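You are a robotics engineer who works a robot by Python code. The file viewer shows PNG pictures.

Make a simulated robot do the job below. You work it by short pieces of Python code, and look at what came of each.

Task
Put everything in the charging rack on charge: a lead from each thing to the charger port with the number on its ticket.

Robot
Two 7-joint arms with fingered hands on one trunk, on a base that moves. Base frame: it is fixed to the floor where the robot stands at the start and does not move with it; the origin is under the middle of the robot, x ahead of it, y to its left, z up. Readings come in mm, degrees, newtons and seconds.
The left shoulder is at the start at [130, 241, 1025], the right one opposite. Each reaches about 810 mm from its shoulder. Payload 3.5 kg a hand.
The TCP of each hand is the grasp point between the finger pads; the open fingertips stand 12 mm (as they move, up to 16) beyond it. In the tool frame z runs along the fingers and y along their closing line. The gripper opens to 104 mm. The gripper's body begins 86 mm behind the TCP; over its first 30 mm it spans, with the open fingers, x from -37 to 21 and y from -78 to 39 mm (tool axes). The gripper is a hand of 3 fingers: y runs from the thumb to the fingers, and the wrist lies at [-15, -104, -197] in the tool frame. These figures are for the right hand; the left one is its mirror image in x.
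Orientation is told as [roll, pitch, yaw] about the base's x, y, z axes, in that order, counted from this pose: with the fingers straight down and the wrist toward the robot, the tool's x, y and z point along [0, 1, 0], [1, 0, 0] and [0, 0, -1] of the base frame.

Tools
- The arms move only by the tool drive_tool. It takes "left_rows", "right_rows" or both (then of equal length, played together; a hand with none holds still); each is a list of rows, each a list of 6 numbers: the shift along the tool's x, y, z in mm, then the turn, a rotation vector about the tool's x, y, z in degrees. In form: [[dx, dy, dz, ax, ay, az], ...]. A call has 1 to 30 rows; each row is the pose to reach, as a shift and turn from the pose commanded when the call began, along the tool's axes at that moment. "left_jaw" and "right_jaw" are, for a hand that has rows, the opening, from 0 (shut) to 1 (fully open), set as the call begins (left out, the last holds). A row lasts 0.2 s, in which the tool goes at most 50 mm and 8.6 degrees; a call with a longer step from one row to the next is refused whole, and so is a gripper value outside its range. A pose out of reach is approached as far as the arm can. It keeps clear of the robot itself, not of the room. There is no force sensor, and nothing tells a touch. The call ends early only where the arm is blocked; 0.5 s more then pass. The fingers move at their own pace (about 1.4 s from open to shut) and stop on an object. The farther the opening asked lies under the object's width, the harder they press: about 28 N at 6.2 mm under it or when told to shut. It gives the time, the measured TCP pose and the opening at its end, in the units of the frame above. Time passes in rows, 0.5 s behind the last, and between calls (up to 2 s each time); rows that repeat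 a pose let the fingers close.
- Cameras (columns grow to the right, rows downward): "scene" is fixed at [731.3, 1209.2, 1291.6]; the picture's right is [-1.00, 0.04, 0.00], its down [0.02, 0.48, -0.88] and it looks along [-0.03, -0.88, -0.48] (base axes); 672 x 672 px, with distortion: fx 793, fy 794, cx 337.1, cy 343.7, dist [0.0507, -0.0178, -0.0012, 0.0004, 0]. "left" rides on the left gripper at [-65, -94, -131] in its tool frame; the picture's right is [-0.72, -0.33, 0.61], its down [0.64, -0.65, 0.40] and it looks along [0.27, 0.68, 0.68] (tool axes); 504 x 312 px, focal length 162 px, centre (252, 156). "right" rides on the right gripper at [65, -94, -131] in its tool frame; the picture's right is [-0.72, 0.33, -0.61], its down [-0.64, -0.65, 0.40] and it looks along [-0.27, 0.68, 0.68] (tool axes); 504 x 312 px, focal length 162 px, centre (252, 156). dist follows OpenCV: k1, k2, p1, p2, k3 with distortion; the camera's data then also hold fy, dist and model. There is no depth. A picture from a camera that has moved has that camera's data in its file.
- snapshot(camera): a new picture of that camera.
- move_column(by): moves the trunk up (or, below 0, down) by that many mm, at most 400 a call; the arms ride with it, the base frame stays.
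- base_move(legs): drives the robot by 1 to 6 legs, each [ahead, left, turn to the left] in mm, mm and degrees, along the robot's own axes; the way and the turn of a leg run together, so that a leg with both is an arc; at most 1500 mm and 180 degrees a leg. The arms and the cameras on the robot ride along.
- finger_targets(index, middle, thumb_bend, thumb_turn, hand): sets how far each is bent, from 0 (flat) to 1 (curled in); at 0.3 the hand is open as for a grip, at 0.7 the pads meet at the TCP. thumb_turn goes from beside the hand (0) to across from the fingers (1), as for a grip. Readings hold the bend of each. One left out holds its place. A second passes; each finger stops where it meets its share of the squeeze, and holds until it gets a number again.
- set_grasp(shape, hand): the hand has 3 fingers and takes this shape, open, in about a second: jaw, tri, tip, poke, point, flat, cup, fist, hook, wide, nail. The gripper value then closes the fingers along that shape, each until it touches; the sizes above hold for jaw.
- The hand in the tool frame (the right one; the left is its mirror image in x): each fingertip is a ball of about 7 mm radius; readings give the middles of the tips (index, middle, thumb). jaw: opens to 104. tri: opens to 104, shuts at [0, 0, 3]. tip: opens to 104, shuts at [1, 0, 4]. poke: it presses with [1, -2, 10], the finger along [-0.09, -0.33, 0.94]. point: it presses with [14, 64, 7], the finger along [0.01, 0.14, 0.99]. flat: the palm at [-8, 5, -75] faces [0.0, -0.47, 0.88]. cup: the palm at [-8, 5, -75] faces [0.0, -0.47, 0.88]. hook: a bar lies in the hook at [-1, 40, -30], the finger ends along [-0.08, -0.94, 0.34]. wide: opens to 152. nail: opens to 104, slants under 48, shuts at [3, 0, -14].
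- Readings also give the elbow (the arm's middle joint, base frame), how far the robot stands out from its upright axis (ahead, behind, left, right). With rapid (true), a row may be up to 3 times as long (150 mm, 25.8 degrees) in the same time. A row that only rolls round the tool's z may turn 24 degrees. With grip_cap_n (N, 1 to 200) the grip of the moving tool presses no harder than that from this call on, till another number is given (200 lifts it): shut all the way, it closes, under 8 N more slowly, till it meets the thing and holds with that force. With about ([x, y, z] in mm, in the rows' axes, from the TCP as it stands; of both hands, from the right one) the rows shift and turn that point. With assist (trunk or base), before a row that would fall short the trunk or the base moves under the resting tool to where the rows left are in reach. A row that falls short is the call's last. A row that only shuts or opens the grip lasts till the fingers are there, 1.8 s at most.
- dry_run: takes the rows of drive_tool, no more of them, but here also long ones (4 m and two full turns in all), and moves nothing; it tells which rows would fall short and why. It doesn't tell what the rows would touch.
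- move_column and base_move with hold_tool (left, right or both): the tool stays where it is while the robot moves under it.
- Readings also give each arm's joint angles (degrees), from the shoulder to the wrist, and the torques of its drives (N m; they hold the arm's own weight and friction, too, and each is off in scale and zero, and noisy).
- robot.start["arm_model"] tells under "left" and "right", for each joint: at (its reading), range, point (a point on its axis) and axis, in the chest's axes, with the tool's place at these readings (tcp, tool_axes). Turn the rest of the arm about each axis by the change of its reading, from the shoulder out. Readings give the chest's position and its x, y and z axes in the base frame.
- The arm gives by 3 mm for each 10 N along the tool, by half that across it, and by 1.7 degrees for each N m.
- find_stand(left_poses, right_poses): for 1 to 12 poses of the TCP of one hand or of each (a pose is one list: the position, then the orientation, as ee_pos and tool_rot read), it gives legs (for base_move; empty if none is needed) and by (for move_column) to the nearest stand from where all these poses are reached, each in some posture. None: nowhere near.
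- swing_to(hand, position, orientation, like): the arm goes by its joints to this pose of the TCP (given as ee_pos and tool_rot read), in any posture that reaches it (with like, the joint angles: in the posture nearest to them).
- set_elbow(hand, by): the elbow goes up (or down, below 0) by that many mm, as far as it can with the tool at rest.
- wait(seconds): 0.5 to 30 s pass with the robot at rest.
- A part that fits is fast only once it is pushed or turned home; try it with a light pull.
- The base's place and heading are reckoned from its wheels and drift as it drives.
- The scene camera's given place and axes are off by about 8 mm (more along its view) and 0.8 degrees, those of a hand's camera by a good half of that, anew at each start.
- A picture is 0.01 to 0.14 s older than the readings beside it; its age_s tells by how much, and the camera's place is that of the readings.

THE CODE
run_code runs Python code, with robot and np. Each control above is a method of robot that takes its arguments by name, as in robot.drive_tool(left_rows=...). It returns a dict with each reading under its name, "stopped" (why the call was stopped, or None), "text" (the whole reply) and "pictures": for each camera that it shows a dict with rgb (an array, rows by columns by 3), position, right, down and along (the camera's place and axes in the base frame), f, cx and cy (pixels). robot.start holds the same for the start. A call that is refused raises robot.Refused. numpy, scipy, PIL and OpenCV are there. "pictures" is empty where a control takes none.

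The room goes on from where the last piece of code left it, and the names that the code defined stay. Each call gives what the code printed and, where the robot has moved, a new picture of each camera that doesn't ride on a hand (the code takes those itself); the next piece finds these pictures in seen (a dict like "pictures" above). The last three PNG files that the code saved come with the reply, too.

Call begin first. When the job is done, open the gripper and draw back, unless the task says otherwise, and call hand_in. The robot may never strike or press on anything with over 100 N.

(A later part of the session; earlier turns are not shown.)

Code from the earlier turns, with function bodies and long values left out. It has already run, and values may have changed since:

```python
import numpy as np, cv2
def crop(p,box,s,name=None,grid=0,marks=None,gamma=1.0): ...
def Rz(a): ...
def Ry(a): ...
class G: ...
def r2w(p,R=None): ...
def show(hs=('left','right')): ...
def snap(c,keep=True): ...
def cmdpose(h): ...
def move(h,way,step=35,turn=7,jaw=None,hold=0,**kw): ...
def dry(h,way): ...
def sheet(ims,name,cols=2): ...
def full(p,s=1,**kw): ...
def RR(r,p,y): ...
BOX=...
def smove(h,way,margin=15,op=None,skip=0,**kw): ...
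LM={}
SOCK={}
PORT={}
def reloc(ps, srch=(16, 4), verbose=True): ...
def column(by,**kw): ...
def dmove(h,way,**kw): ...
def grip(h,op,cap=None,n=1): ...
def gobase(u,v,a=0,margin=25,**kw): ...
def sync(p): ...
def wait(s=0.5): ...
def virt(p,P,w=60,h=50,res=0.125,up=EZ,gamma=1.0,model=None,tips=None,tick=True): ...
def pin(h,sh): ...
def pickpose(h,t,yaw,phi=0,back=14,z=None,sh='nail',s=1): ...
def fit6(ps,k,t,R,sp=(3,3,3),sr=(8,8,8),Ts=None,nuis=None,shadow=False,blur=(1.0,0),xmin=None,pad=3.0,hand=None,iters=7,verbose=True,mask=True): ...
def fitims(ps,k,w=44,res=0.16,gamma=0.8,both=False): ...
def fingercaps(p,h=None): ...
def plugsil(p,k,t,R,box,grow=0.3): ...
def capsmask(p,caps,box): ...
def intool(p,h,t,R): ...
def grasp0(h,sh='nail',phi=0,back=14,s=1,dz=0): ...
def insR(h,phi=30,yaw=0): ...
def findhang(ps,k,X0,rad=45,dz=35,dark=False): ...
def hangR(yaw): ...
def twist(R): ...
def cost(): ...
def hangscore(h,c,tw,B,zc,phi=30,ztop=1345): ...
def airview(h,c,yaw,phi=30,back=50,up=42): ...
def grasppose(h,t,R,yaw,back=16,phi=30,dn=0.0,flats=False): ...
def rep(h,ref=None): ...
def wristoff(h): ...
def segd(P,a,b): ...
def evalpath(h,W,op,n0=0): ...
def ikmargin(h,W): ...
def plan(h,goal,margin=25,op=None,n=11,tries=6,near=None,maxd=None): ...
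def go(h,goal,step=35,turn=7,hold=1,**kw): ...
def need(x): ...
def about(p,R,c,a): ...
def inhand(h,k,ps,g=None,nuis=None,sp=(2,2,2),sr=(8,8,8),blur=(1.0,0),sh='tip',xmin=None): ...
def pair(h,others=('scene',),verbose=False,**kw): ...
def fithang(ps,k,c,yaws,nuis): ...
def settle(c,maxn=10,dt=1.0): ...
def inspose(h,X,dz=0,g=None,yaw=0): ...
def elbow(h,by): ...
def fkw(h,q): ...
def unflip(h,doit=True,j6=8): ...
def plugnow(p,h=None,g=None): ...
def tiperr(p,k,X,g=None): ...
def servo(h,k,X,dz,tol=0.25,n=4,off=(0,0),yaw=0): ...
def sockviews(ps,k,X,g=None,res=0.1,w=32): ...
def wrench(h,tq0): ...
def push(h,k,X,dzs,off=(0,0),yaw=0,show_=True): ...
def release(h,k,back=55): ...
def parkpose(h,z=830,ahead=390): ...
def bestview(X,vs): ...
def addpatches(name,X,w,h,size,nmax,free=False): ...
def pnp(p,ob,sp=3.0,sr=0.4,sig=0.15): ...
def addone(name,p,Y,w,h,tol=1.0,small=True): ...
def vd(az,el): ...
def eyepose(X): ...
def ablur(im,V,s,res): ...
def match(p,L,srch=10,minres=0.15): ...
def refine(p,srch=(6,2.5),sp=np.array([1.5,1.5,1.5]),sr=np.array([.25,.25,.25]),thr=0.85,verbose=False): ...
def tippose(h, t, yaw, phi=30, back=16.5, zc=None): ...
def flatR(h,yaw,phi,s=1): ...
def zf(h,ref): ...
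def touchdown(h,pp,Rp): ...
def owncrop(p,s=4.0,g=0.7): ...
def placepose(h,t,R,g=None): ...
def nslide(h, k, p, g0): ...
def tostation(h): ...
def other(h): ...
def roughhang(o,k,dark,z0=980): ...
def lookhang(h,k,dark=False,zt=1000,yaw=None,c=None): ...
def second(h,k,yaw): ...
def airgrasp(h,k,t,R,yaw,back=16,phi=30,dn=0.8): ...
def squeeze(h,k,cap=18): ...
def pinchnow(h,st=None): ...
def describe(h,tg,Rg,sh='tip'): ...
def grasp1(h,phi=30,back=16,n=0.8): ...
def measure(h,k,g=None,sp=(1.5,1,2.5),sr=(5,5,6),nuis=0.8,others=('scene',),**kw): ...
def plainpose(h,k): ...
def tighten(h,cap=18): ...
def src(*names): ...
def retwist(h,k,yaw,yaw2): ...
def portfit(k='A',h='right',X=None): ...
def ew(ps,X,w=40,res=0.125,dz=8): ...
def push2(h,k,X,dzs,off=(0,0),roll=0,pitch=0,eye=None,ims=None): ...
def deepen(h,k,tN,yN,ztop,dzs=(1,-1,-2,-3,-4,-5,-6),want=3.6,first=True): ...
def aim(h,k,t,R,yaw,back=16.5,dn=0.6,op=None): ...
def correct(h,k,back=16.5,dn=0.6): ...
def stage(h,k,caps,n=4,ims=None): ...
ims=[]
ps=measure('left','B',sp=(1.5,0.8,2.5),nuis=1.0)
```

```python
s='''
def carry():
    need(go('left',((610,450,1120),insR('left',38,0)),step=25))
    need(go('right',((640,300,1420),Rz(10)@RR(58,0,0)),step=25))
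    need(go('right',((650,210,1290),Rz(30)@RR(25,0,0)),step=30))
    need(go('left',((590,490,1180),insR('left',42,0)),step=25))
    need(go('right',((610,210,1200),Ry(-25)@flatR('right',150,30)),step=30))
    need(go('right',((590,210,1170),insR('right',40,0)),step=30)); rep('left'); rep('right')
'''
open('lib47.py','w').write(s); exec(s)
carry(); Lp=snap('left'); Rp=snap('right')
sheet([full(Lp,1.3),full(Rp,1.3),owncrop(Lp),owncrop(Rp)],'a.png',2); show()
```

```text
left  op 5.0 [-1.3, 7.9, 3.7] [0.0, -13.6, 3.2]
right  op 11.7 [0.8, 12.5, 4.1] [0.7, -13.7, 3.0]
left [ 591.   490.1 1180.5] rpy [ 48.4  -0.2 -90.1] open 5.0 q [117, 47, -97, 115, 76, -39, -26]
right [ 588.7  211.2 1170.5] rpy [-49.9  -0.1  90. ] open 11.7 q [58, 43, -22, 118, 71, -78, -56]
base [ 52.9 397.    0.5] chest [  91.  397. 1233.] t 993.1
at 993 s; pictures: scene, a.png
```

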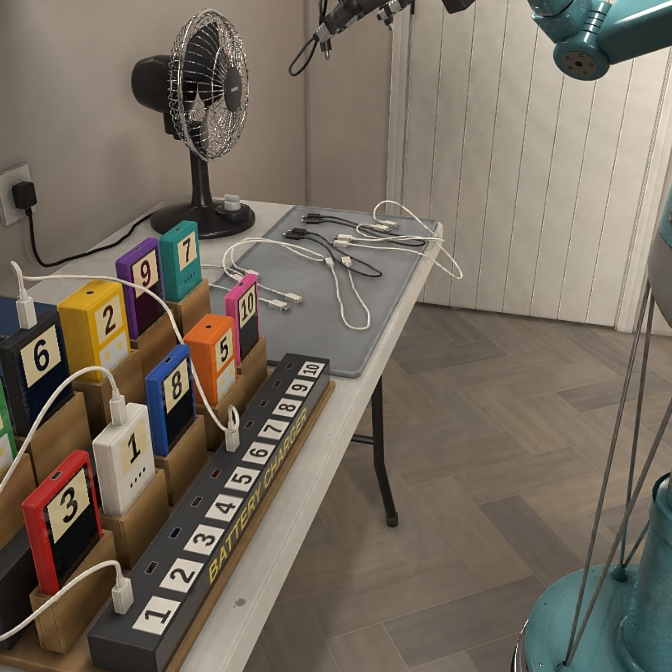

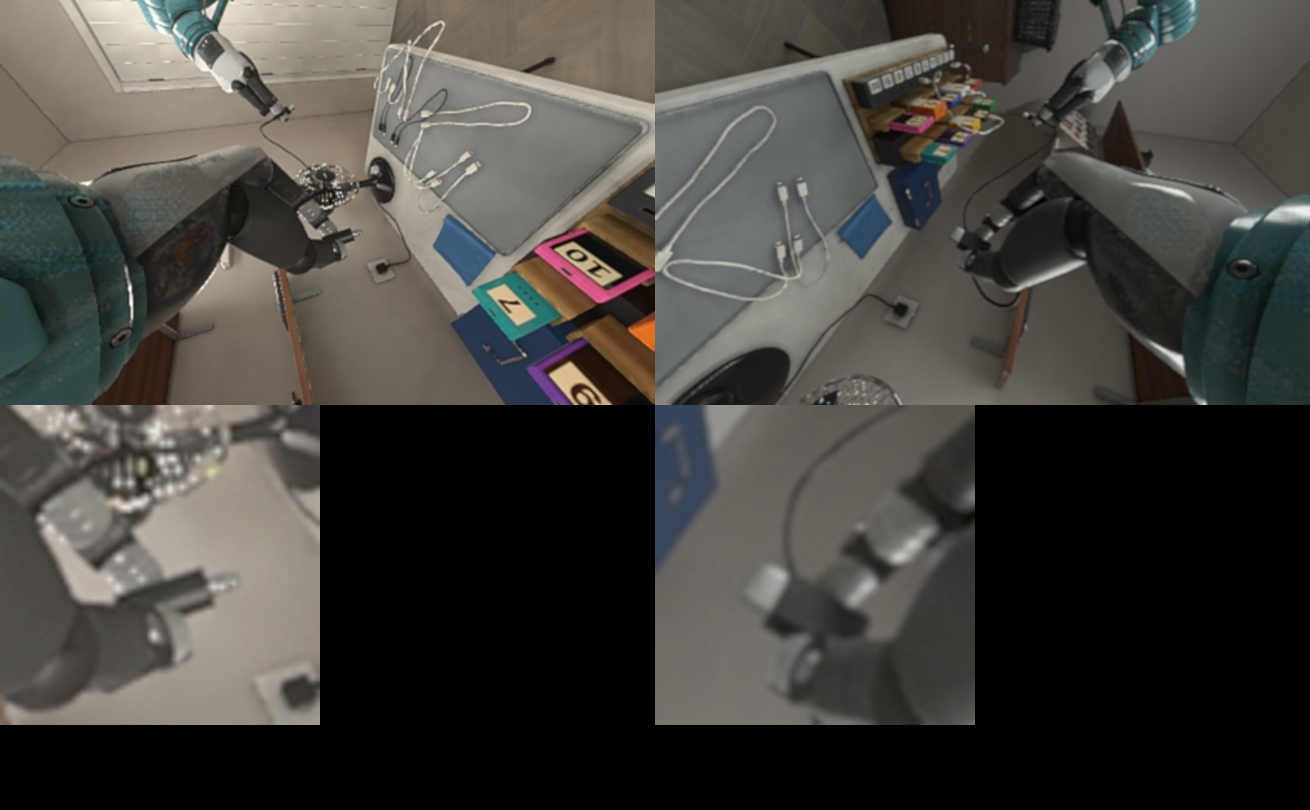

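```python
X=np.array(SOCK[4]); XP=np.array(PORT[4])
need(gobase(70,775,0)); column(-45,hold_tool='both'); wait(0.5); reloc([snap('left'),snap('right')])
need(go('right',((680,680,1150),insR('right',38,0)),step=25))
need(go('left',inspose('left',X,60),step=20,margin=15)); wait(1)
Lp=snap('left'); Rp=snap('right'); refine(Lp,verbose=True); refine(Rp,verbose=True)
sheet([full(Lp,1.5),full(Rp,1.5)],'a.png',2); show()
```

```text
left dx [ 3.04  1.98 -1.66  0.22  0.16 -0.19] lm 22/24 med 0.11
right dx [-0.72  4.24  0.74 -0.02 -0.24 -0.5 ] lm 23/23 med 0.12
left dx [-0.78  0.53  0.01  0.1   0.31  0.26] lm 12/19 med 0.23
right dx [-1.03  0.11 -0.13  0.07 -0.16 -0.02] lm 23/26 med 0.18
left [ 746.1  954.5 1042.4] rpy [ 59.   -1.9 -90.1] open 5.5 q [101, 47, -100, 90, 92, -15, -68]
right [ 680.2  680.3 1150.5] rpy [-52.4   0.1  89.9] open 13.5 q [73, 27, -34, 103, 59, -76, -55]
base [ 64.  778.    0.4] chest [ 120.  783. 1186.] t 1004.5
at 1005 s; pictures: scene, a.png
```

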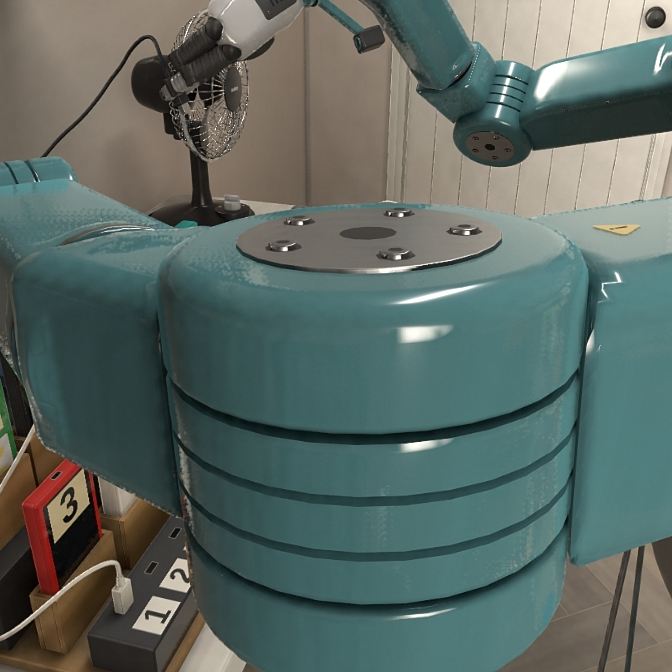

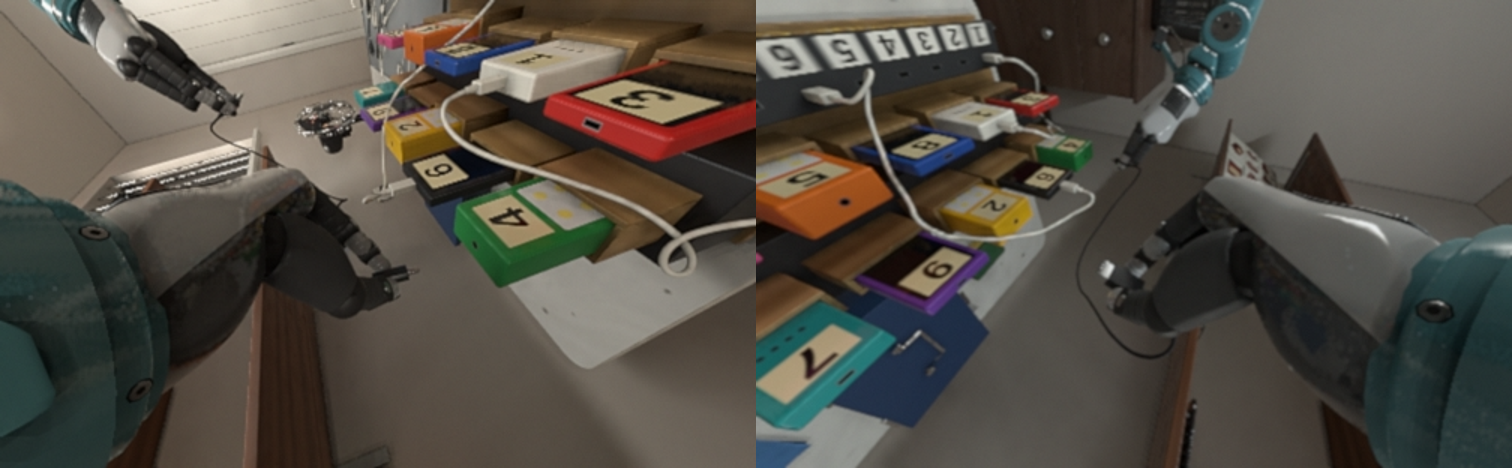

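```python
print(r2w(G.st['left_elbow'],np.eye(3))[0]); elbow('left',-90); show(('left',)); print(r2w(G.st['left_elbow'],np.eye(3))[0])
print(dry('left',[inspose('left',X,-8)]))
need(move('left',inspose('left',X,24),step=8,hold=2)); show(('left',))
P=snap('left'); refine(P,verbose=True); g0=G.g['left']
g=inhand('left','B',[P],g0,sp=(1.5,0.3,2),sr=(0.3,2,2),blur=(1.5,0)); print(tiperr(P,'B',X,g))
sheet([i.resize((330,330)) for i in fitims([P],'B',both=True)]+[virt(P,X+[0,0,8],44,44,0.1333,gamma=0.7,model=('B',*plugnow(P,g=g)),tips=[(X,0.3)])],'a.png',3)
```

```text
[ 361.21 1227.66 1192.6 ]
left [ 745.9  954.5 1042.5] rpy [ 59.   -1.9 -90.1] open 5.2 q [74, 44, -60, 90, 77, -36, -73]
base [ 64.  778.1   0.4] chest [ 120.  783. 1189.] t 1006.1
[ 358.44 1216.7  1103.9 ]
every row is in reach
left [ 747.8  953.7 1007.7] rpy [ 59.   -1.9 -90.1] open 5.2 q [70, 43, -61, 88, 76, -32, -76]
base [ 64.  778.    0.4] chest [ 120.  783. 1189.] t 1007.7
left dx [-0.44 -1.05 -0.74  0.16  0.23  0.34] lm 14/19 med 0.18
fit B dx [ 0.8 -0.   0.  -0.   0.1  0. ] sd [0.58 0.29 0.74 0.3  1.95 1.9 ] [0.03]
left pinch(back,w,n) [17.3  0.7  3.1] rot(tw,pitch,yaw) [ 0.  1. -2.] tip [-20.1  -3.1  19.7]
(array([ 0.24,  1.4 , 12.69]), array([0.3 , 0.32, 0.21]))
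at 1008 s; pictures: scene, a.png
```

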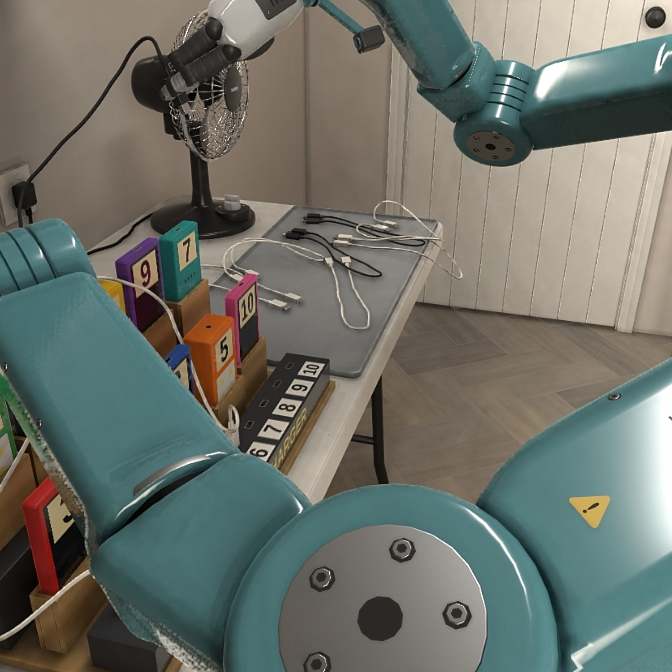

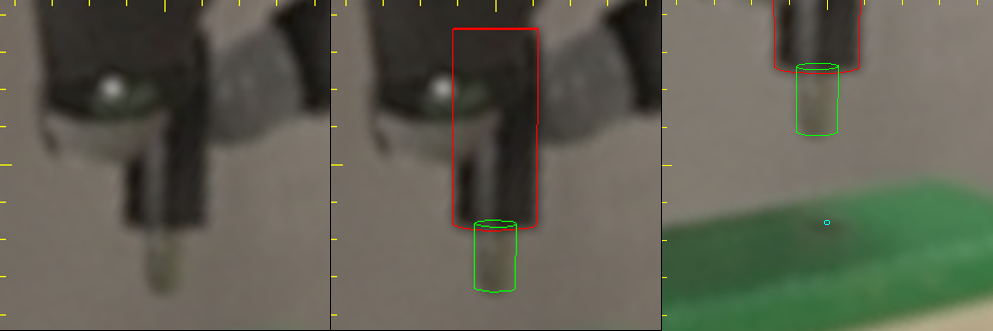

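```python
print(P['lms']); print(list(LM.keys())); src('pnp')
G.g['left']=g
servo('left','B',X,17); P=servo('left','B',X,11)
sheet(sockviews([P],'B',X,res=0.1,w=32),'a.png',2)
```

```text
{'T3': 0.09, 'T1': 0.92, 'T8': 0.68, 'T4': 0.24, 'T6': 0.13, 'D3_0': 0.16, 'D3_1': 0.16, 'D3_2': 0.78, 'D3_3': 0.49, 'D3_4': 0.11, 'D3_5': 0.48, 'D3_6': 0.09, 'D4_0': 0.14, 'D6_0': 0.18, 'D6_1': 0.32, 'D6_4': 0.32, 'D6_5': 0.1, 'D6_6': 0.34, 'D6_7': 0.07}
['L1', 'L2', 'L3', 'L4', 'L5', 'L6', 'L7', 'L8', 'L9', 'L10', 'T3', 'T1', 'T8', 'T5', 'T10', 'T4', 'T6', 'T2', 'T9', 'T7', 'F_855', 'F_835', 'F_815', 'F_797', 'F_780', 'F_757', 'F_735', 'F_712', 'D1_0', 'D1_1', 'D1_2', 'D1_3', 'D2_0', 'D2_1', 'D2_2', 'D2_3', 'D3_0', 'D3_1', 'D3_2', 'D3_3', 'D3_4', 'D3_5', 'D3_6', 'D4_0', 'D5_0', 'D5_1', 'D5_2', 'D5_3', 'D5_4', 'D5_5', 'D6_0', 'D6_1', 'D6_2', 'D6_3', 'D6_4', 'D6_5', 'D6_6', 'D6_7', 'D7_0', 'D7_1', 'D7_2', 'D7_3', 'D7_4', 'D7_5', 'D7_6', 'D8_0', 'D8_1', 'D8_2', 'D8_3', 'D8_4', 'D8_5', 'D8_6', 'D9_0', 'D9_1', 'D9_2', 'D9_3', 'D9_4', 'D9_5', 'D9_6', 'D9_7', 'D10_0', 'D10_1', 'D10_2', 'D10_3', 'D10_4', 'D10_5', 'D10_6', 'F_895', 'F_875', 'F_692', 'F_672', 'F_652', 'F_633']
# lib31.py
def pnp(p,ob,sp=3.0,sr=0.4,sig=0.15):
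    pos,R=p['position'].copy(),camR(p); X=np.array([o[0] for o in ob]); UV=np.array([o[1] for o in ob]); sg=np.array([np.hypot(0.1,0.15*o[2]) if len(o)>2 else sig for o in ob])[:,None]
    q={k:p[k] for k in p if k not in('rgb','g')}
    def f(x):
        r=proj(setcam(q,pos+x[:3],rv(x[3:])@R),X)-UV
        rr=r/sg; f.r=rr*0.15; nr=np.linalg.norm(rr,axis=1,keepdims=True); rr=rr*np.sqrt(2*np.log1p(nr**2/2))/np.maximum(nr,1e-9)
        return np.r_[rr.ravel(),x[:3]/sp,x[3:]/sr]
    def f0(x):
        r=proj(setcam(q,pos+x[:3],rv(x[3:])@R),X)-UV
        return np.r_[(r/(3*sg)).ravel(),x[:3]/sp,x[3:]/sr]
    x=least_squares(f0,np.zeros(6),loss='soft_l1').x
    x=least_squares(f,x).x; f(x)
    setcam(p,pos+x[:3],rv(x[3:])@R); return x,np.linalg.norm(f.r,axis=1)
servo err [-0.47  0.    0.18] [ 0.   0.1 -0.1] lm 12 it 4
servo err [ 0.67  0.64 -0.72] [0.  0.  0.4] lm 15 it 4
at 1013 s; pictures: scene, a.png
```

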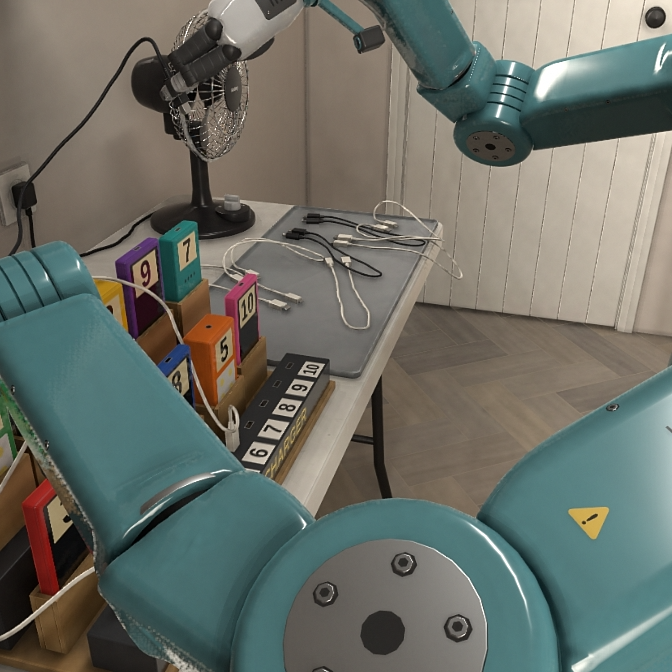

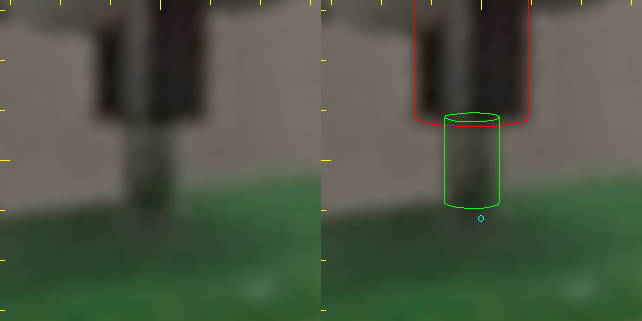

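```python
LMall=dict(LM)
def droplm(n):
    for k in list(LM):
        if k=='T%d'%n or k.startswith('D%d_'%n): LM.pop(k)
droplm(6)
P=snap('left'); refine(P,verbose=True); print(P['lms']); print(tiperr(P,'B',X))
Rp=snap('right'); refine(Rp,verbose=True); print({k:v for k,v in Rp['lms'].items() if v>0.25})
sheet(sockviews([P],'B',X,res=0.1,w=32)+[virt(Rp,X+[0,0,10],64,64,0.2,gamma=0.7,model=('B',*plugnow(P)))],'a.png',3); full(P,2).save('b.png')
```

```text
left dx [-0.89 -1.08 -0.98  0.27  0.1   0.13] lm 8/12 med 0.25
{'T3': 0.09, 'T1': 0.42, 'T8': 0.03, 'T4': 0.39, 'D3_0': 0.06, 'D3_1': 0.06, 'D3_2': 0.63, 'D3_3': 0.57, 'D3_4': 0.01, 'D3_5': 0.36, 'D3_6': 0.14, 'D4_0': 0.47}
(array([ 0.58, -0.01,  1.32]), array([ 0.01, -0.21,  0.22]))
right dx [-0.8   0.11 -0.24  0.07 -0.15 -0.02] lm 22/25 med 0.16
{'D5_5': 0.42, 'D7_3': 0.34, 'D7_6': 0.56, 'D9_0': 0.47, 'D9_4': 0.32, 'D9_5': 0.29, 'D9_7': 0.29}
at 1013 s; pictures: a.png, b.png
```

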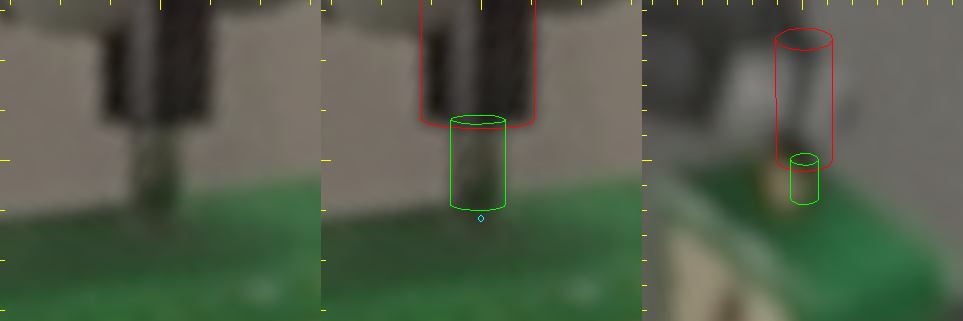

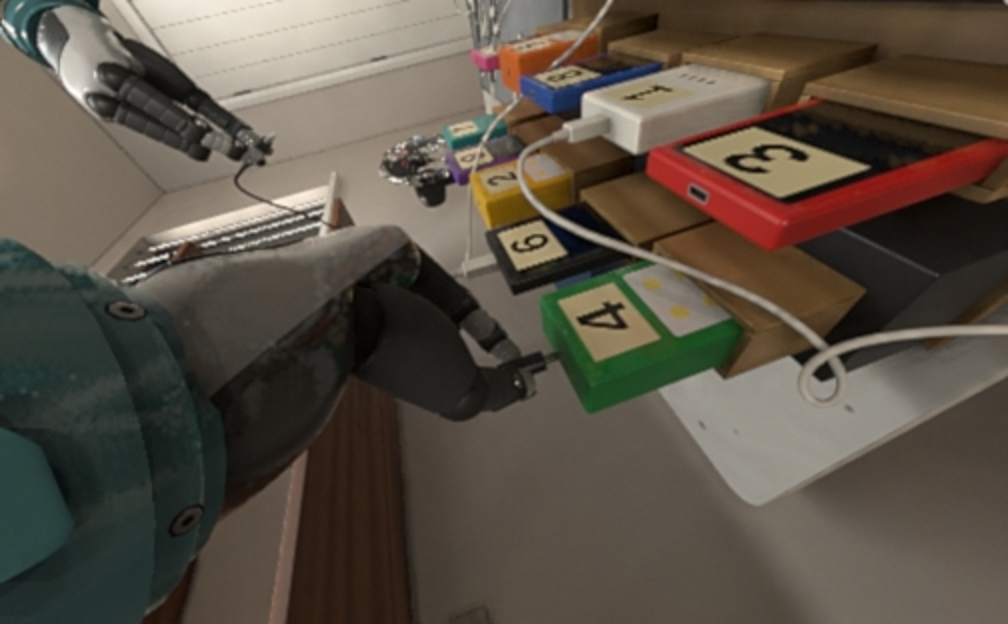

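```python
sync(P); G.tq0=np.array(G.st['left_joint torques'])
o=push('left','B',X,[8.5,7,5.5,4],off=(-0.3,0))
sheet(ew(o,X),'a.png',4)
```

```text
cmd 8.5 is 8.46 xy [ 0.09 -0.97] rot [ 0.1 -0.2 -0.3] F [ 1.1 -1.  -0.5] lm 7 [-2.4, 8.5, 5.0] [-2.6, -13.3, 3.1]
cmd 7.0 is 7.06 xy [-0.05 -0.97] rot [ 0.1 -0.3 -0.3] F [-0.3 -0.3  1.1] lm 8 [-2.4, 8.5, 5.0] [-0.8, -12.7, 3.4]
cmd 5.5 is 6.27 xy [-0.41 -0.85] rot [ 0.1 -0.3 -0.2] F [-0.7 -0.5  2.2] lm 9 [-2.4, 8.5, 5.0] [-0.8, -12.7, 3.4]
cmd 4.0 is 5.16 xy [-0.47 -0.39] rot [ 0.1 -0.4 -0.3] F [ 0.1 -1.1  2.3] lm 10 [-2.4, 8.5, 5.0] [-1.2, -12.1, 1.9]
at 1016 s; pictures: scene, a.png
```

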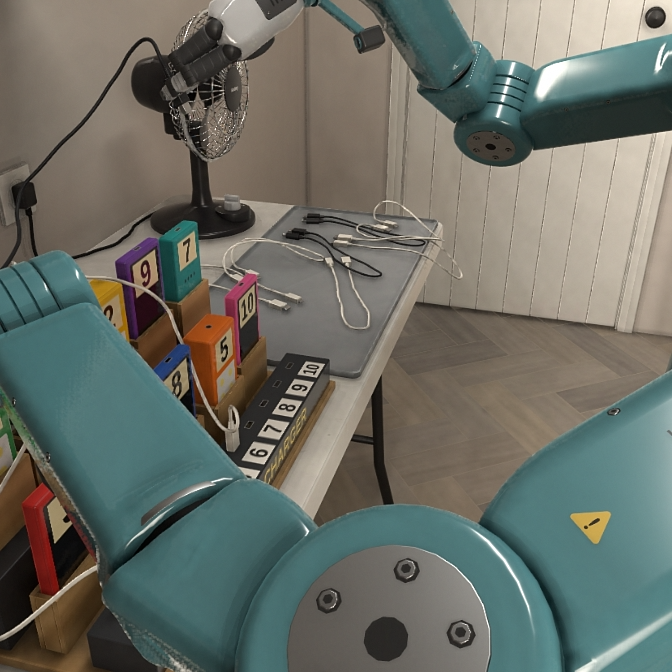

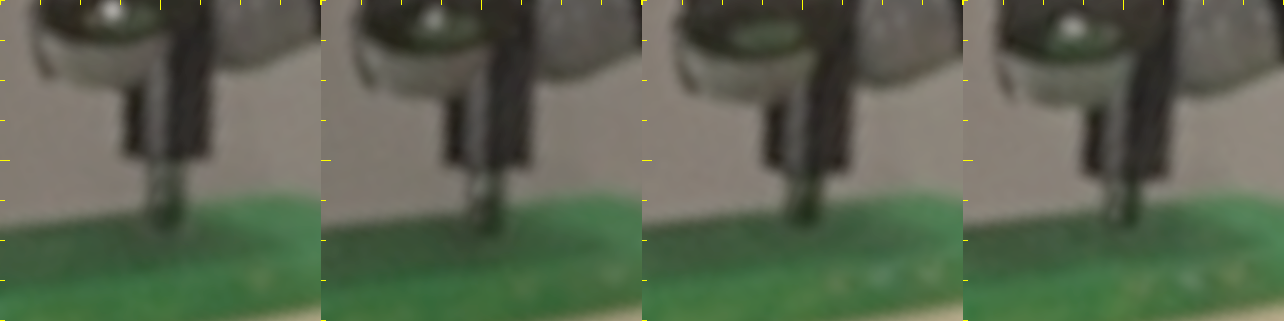

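```python
o=push('left','B',X,[2,0,-2,-4],off=(0.6,0.3))
sheet(ew(o,X,dz=12),'a.png',4)
```

```text
cmd 2.0 is 3.71 xy [-0.78 -0.68] rot [ 0.  -0.5 -0.3] F [ 0.1 -2.2  3.8] lm 10 [-2.4, 8.5, 5.0] [-1.2, -12.1, 1.9]
cmd 0.0 is 3.28 xy [-0.33 -0.89] rot [ 0.  -0.5 -0.2] F [-1.  -1.6  4.9] lm 8 [-2.4, 8.5, 5.0] [0.2, -12.1, 2.0]
cmd -2.0 is 2.20 xy [ 0.05 -0.71] rot [-0.  -0.6 -0.3] F [-2.4 -1.4  7. ] lm 10 [-2.4, 8.5, 5.0] [0.2, -12.1, 2.0]
cmd -4.0 is 1.20 xy [-0.12 -0.89] rot [-0.1 -0.6 -0.3] F [-1.  -2.   7.1] lm 10 [-2.4, 8.5, 5.0] [0.2, -12.1, 2.0]
at 1019 s; pictures: scene, a.png
```

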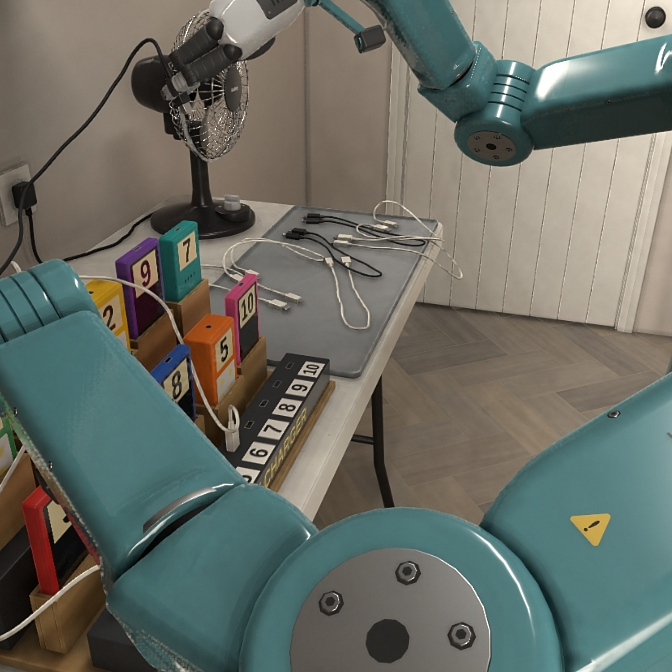

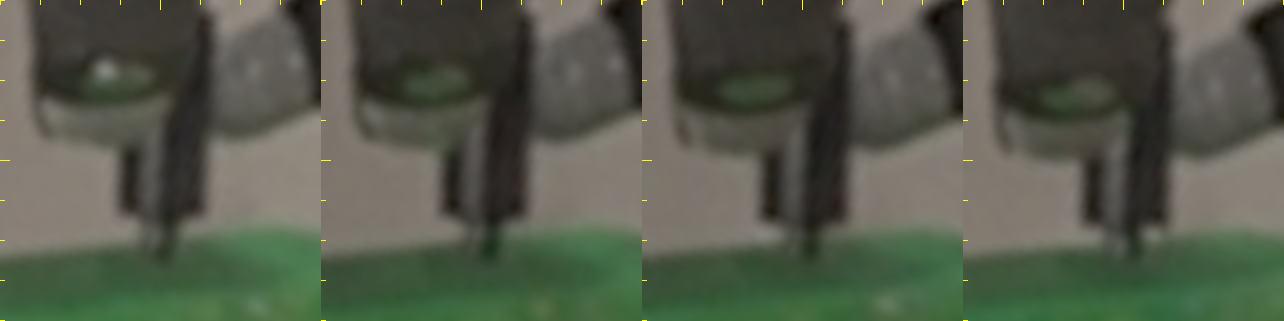

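```python
grip('left',0,cap=16,n=2)
o=push('left','B',X,[-6,-8],off=(0.6,0.6))
sheet(ew(o,X,dz=12),'a.png',4)
```

```text
cmd -6.0 is -1.17 xy [-0.65 -1.26] rot [-0.1 -0.8 -0.3] F [ 0.2 -2.4  5.9] lm 9 [-3.3, 7.5, 4.6] [-1.6, -12.2, 2.6]
cmd -8.0 is -1.45 xy [-0.99 -0.93] rot [-0.2 -1.  -0.3] F [ 1.2 -2.8  7.7] lm 9 [-3.3, 7.5, 4.6] [-1.6, -12.2, 2.6]
at 1022 s; pictures: scene, a.png
```

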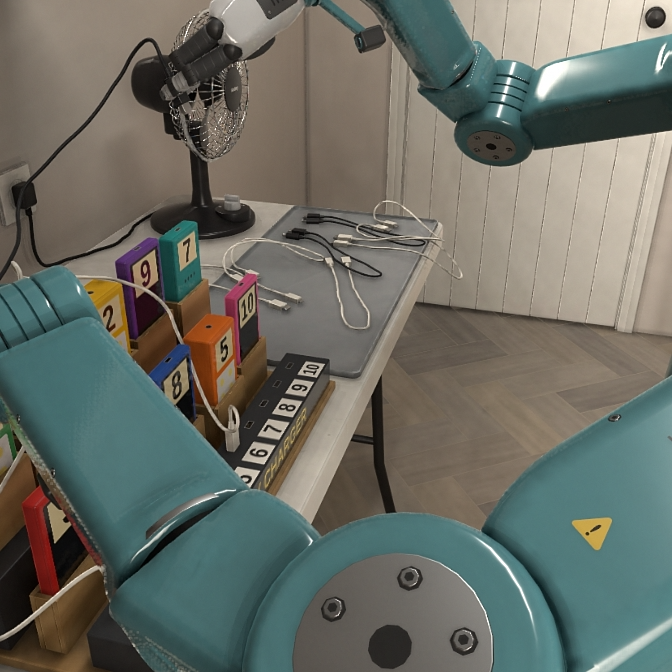

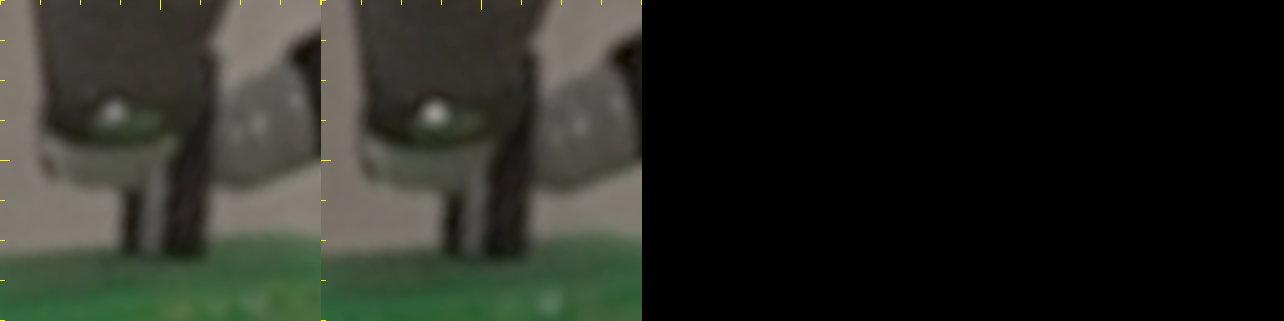

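```python
o=push('left','B',X,[-3,0,2.5],off=(0.3,0.3)); ims=ew(o[-1:],X,dz=12)
o=push('left','B',X,[-1.5],off=(0.3,0.3))
pb=release('left','B'); ims+=ew([pb],X,dz=12)
p,R=cmdpose('left'); need(smove('left',[(p+[-70,20,40],R)],margin=5)); grip('left',8,n=1)
Lp=snap('left'); Rp=snap('right')
sheet(ims,'a.png',4); sheet([full(Lp,1.5),full(Rp,1.5)],'b.png',2); show()
```

```text
cmd -3.0 is -0.25 xy [-0.69  0.09] rot [ 0.2 -0.6 -0.2] F [ 1.1 -2.2  3.8] lm 10 [-3.3, 7.5, 4.6] [-2.1, -12.3, 3.0]
cmd 0.0 is 0.58 xy [-0.72  0.53] rot [ 0.2 -0.3 -0.1] F [ 1.4 -1.7  1.3] lm 9 [-3.9, 7.7, 4.5] [-3.1, -11.9, 2.8]
cmd 2.5 is -1.26 xy [ 2.15 -1.4 ] rot [-0.4  0.3 -0.5] F [-0.4 -0.  -2. ] lm 9 [-1.1, 7.1, 4.3] [-2.8, -13.0, 3.2]
cmd -1.5 is -1.62 xy [-0.13 -0.04] rot [ 0.  -0.5 -0.3] F [ 1.  -1.7  1.1] lm 10 [-1.4, 8.3, 4.3] [-1.6, -12.3, 2.8]
left [ 622.7  974.  1045.4] rpy [ 59.3  -2.1 -90.3] open 6.9 q [62, 63, -53, 122, 63, -35, -52]
right [ 681.9  679.3 1148.3] rpy [-52.4   0.1  90. ] open 9.8 q [73, 27, -34, 103, 59, -76, -55]
base [ 64.  778.    0.4] chest [ 120.  782. 1189.] t 1036.3
at 1036 s; pictures: scene, a.png, b.png
```

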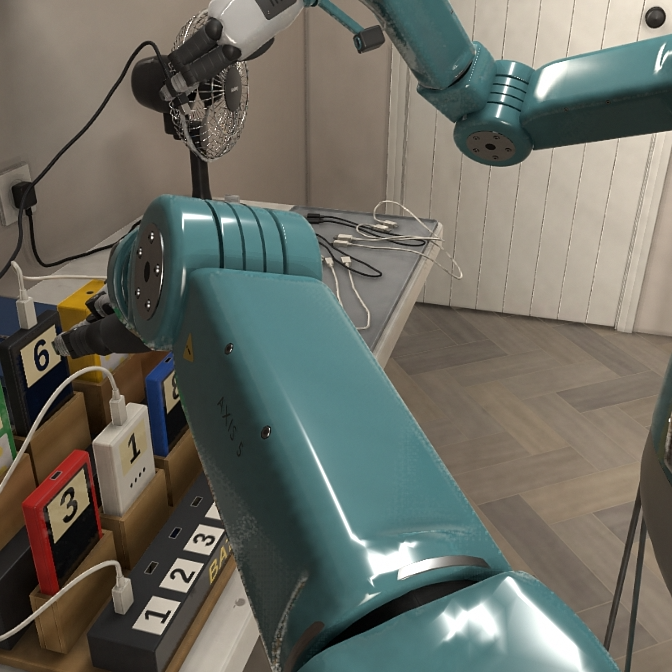

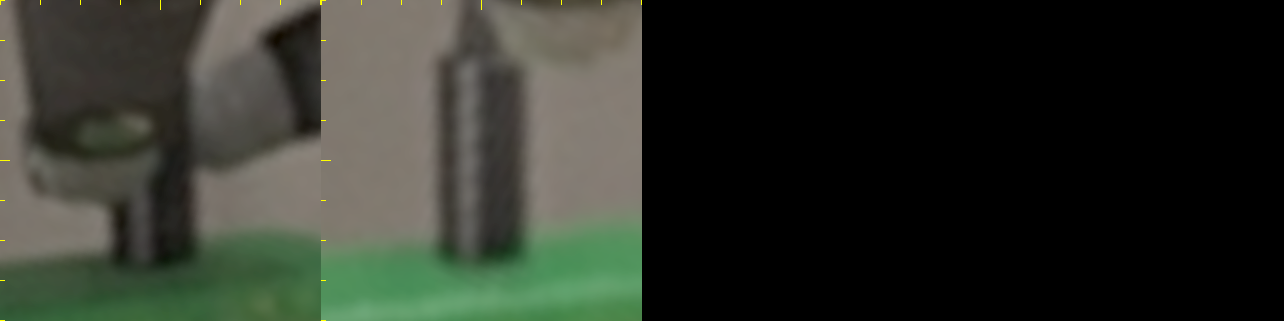

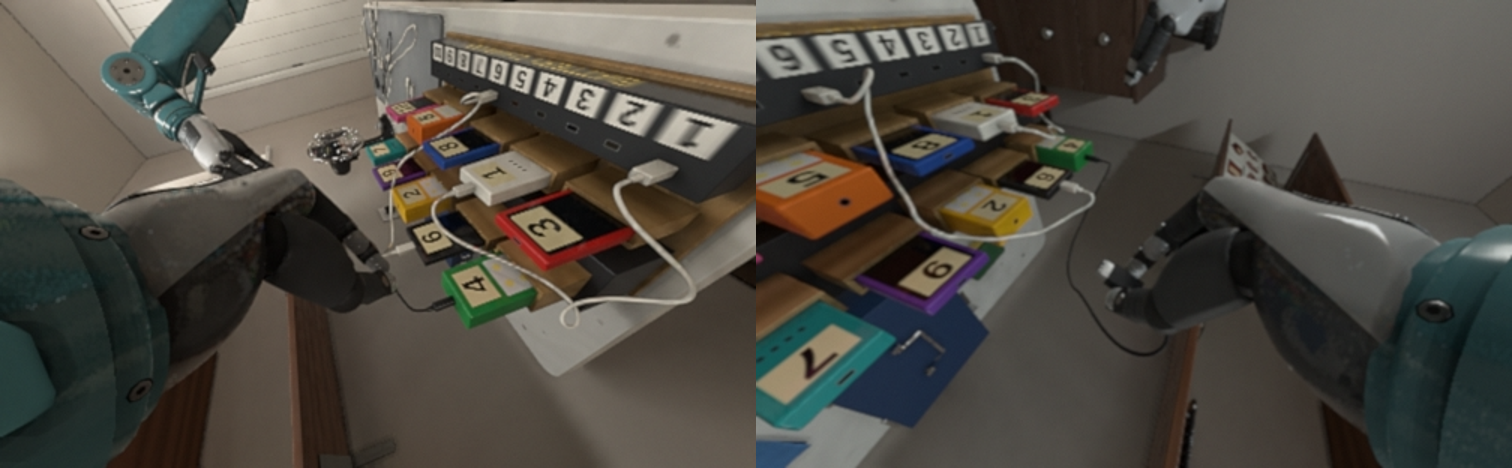

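```python
droplm(4); BOX['plug4']=((735,900,960),(770,975,1040))
pe,Re=eyepose(XP); need(go('left',(pe+[-20,150,110],Re),margin=20))
ims=[];i2=[]
for P_ in [(590,700,1120),(590,730,1040),(600,750,970)]:
    need(dmove('right',(np.array(P_,float),insR('right',34,0)),step=15,hold=2,margin=8)); ims+=[crop(snap('scene'),(0,130,340,520),1.48)]; i2+=[full(snap('right'),1.0,gamma=0.8)]
sheet(ims+i2,'a.png',3); show()
```

```text
left [ 424.  1010.7  881.7] rpy [-162.8   74.7  -82.5] open 7.5 q [28, 66, -49, 91, 139, -69, 66]
right [601.4 750.  968.3] rpy [-56.2   0.1  89.9] open 11.1 q [44, 27, -47, 121, 26, -60, -44]
base [ 64.  778.    0.4] chest [ 119.  782. 1190.] t 1051.8
at 1052 s; pictures: scene, a.png
```

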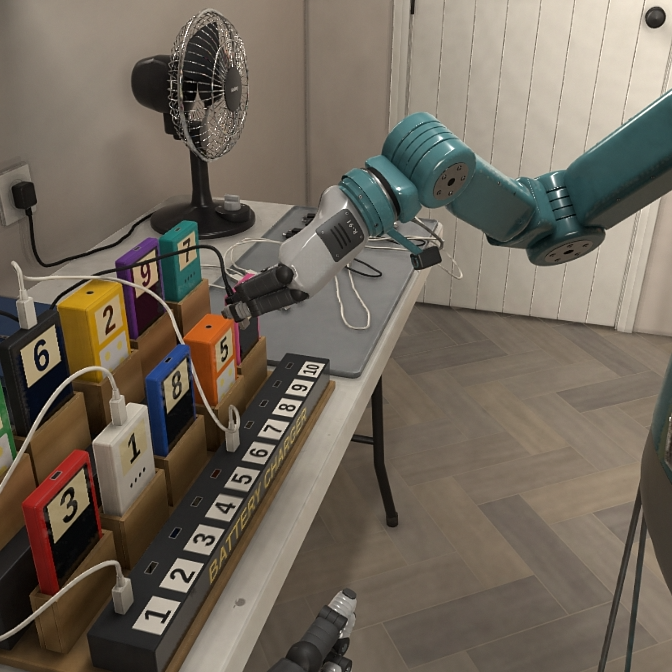

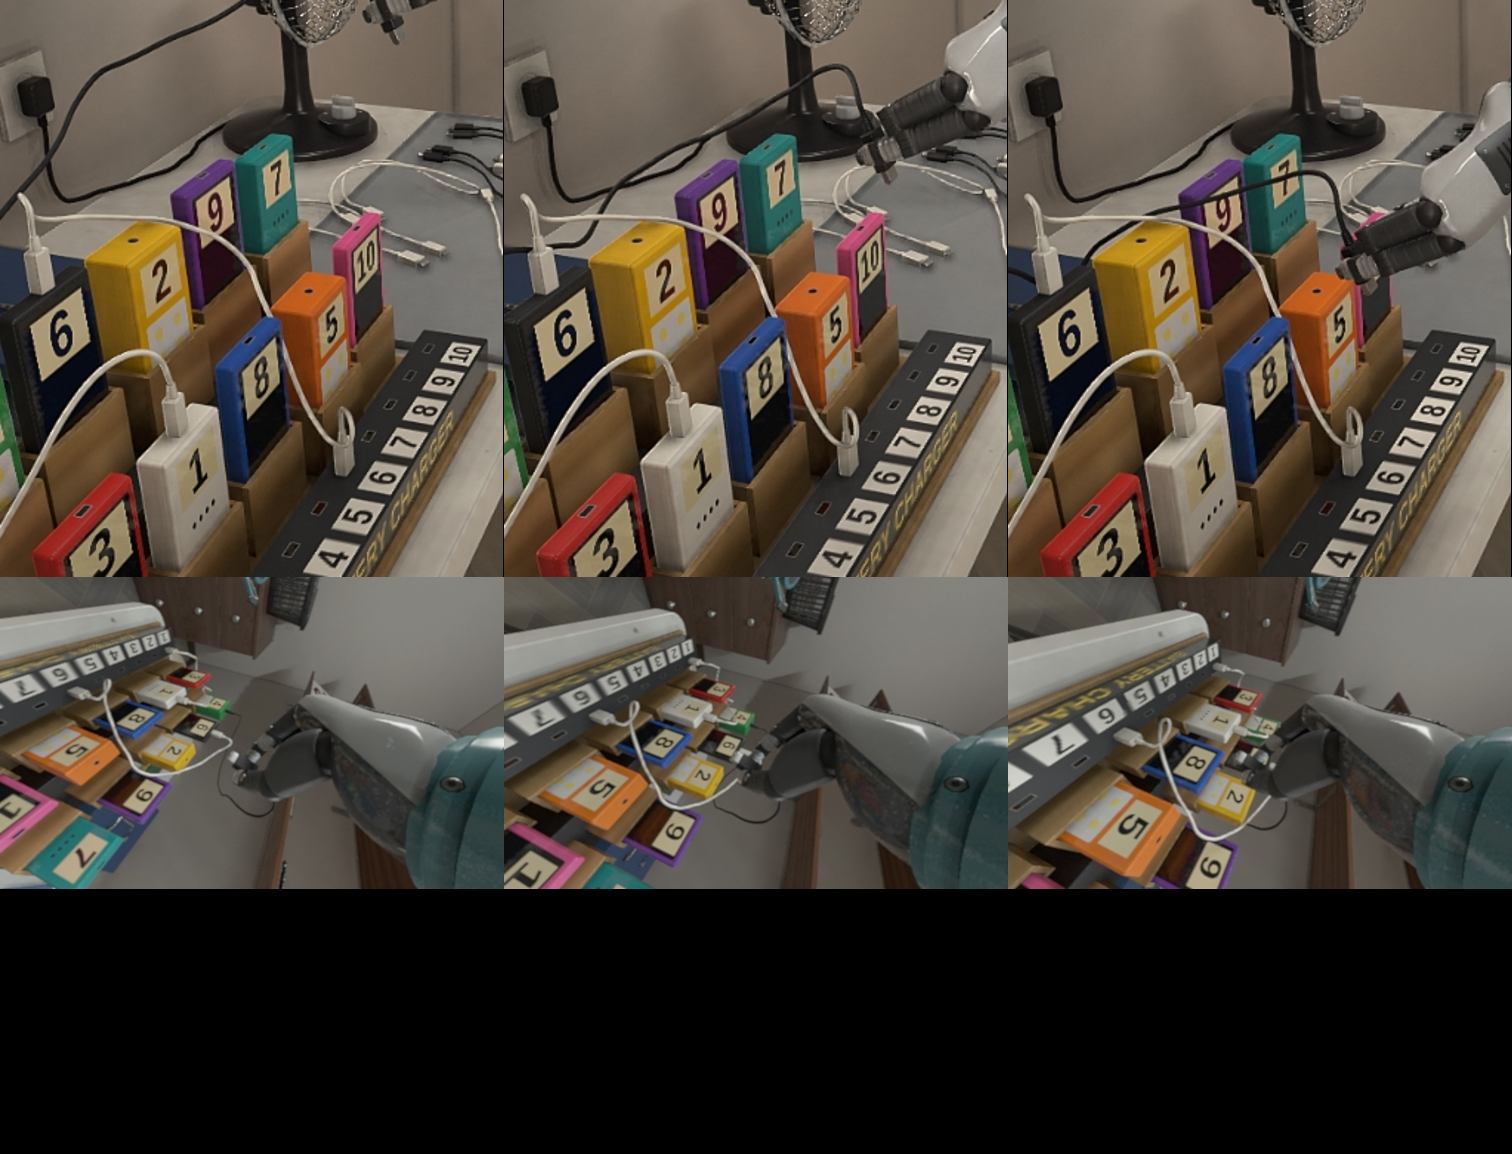

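```python
ims=[];i2=[]
for P_ in [(590,740,1130),(540,820,1220),(500,920,1170),(500,930,1080)]:
    ok=dmove('right',(np.array(P_,float),insR('right',40,0)),step=20,hold=2,margin=8)
    if not ok: break
    ims+=[crop(snap('scene'),(0,60,380,520),1.0)]; i2+=[crop(snap('right'),(60,0,440,312),1.0,gamma=0.8)]
sheet(ims+i2,'a.png',len(ims)); show()
```

```text
left [ 423.9 1010.5  881.8] rpy [-162.9   74.7  -82.4] open 7.5 q [30, 67, -52, 92, 140, -69, 65]
right [ 499.7  929.9 1078.6] rpy [-50.1  -0.1  90. ] open 8.9 q [86, 0, -75, 116, 31, -82, 0]
base [ 64.  778.    0.4] chest [ 120.  783. 1189.] t 1061.0
at 1061 s; pictures: scene, a.png
```

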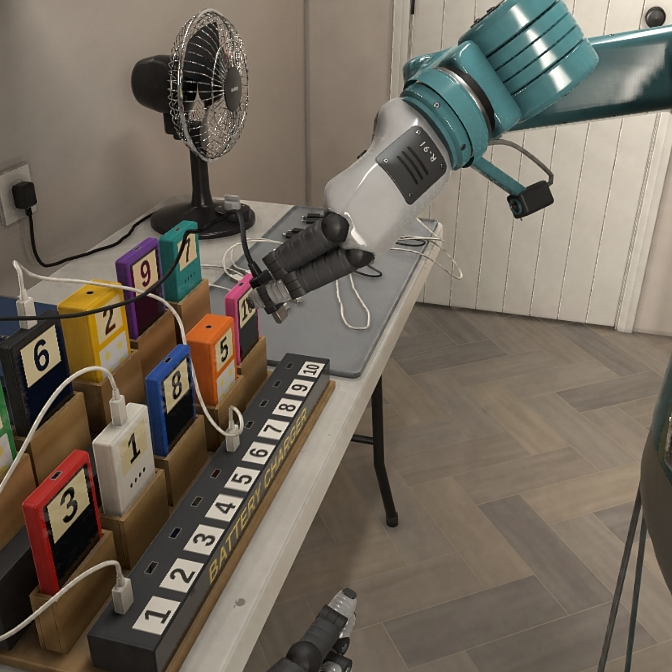

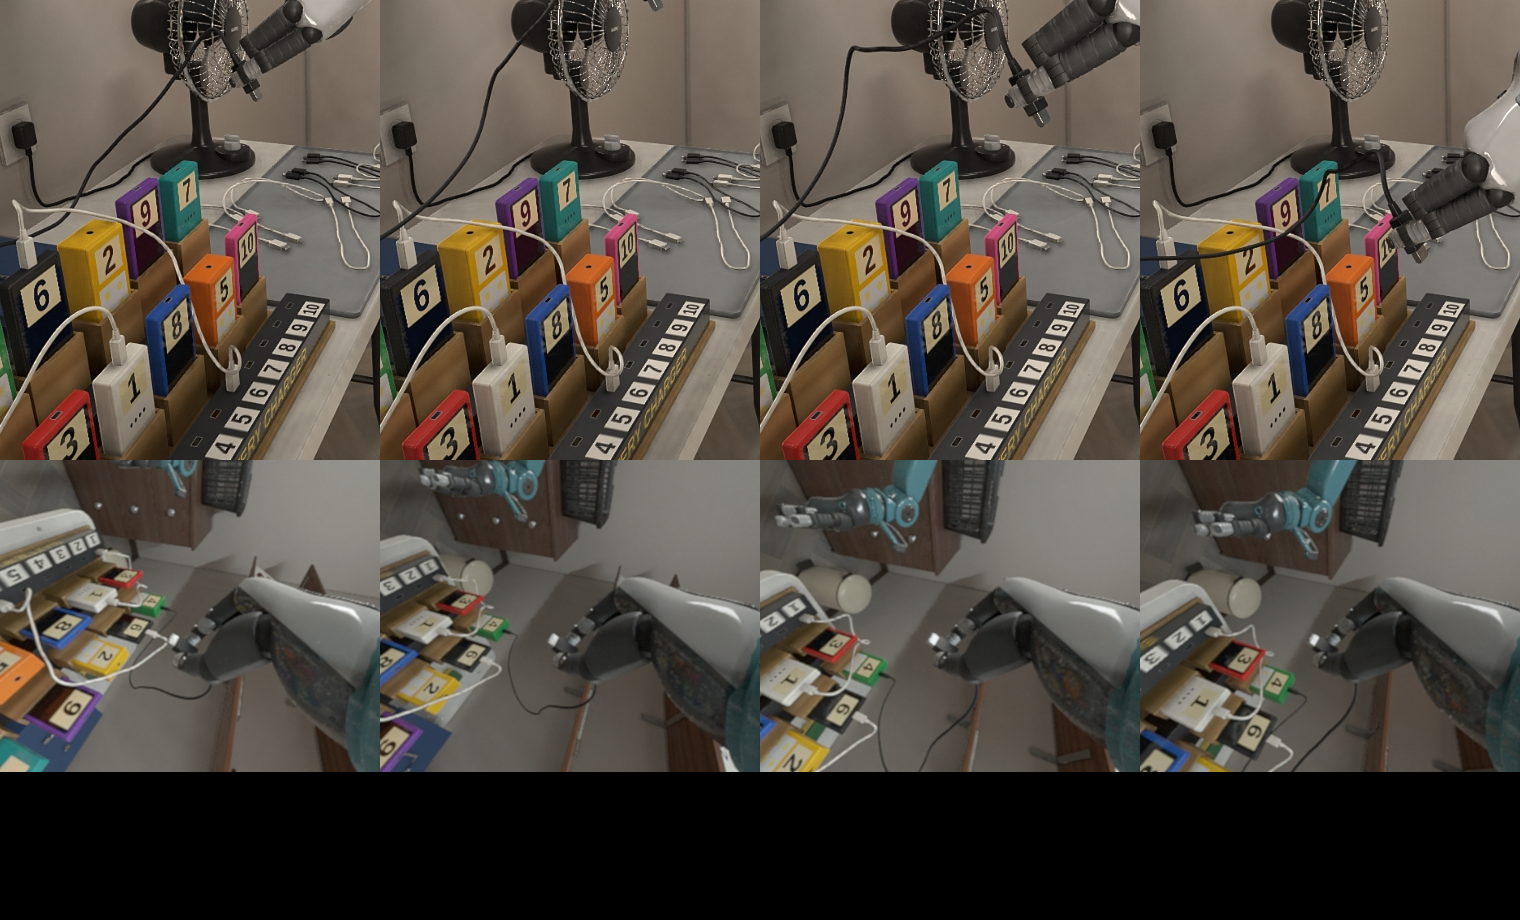

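```python
def route(P_s,phi=36,step=15,box=(0,200,380,600),mg=8):
    ims=[];i2=[]
    for P_ in P_s:
        ok=dmove('right',(np.array(P_[:3],float),insR('right',phi,P_[3] if len(P_)>3 else 0)),step=step,hold=2,margin=mg)
        if not ok: break
        ims+=[crop(snap('scene'),box,1.3)]; i2+=[crop(snap('right'),(0,0,380,312),1.3,gamma=0.8)]
    sheet(ims+i2,'a.png',len(ims)); show(('right',))
route([(500,900,1020),(510,880,960),(530,860,910)])
```

```text
right [530.9 859.2 909.9] rpy [-53.7  -0.1  90. ] open 10.4 q [69, 19, -92, 117, 4, -62, 4]
base [ 64.  778.    0.4] chest [ 119.  783. 1188.] t 1066.0
at 1066 s; pictures: scene, a.png
```

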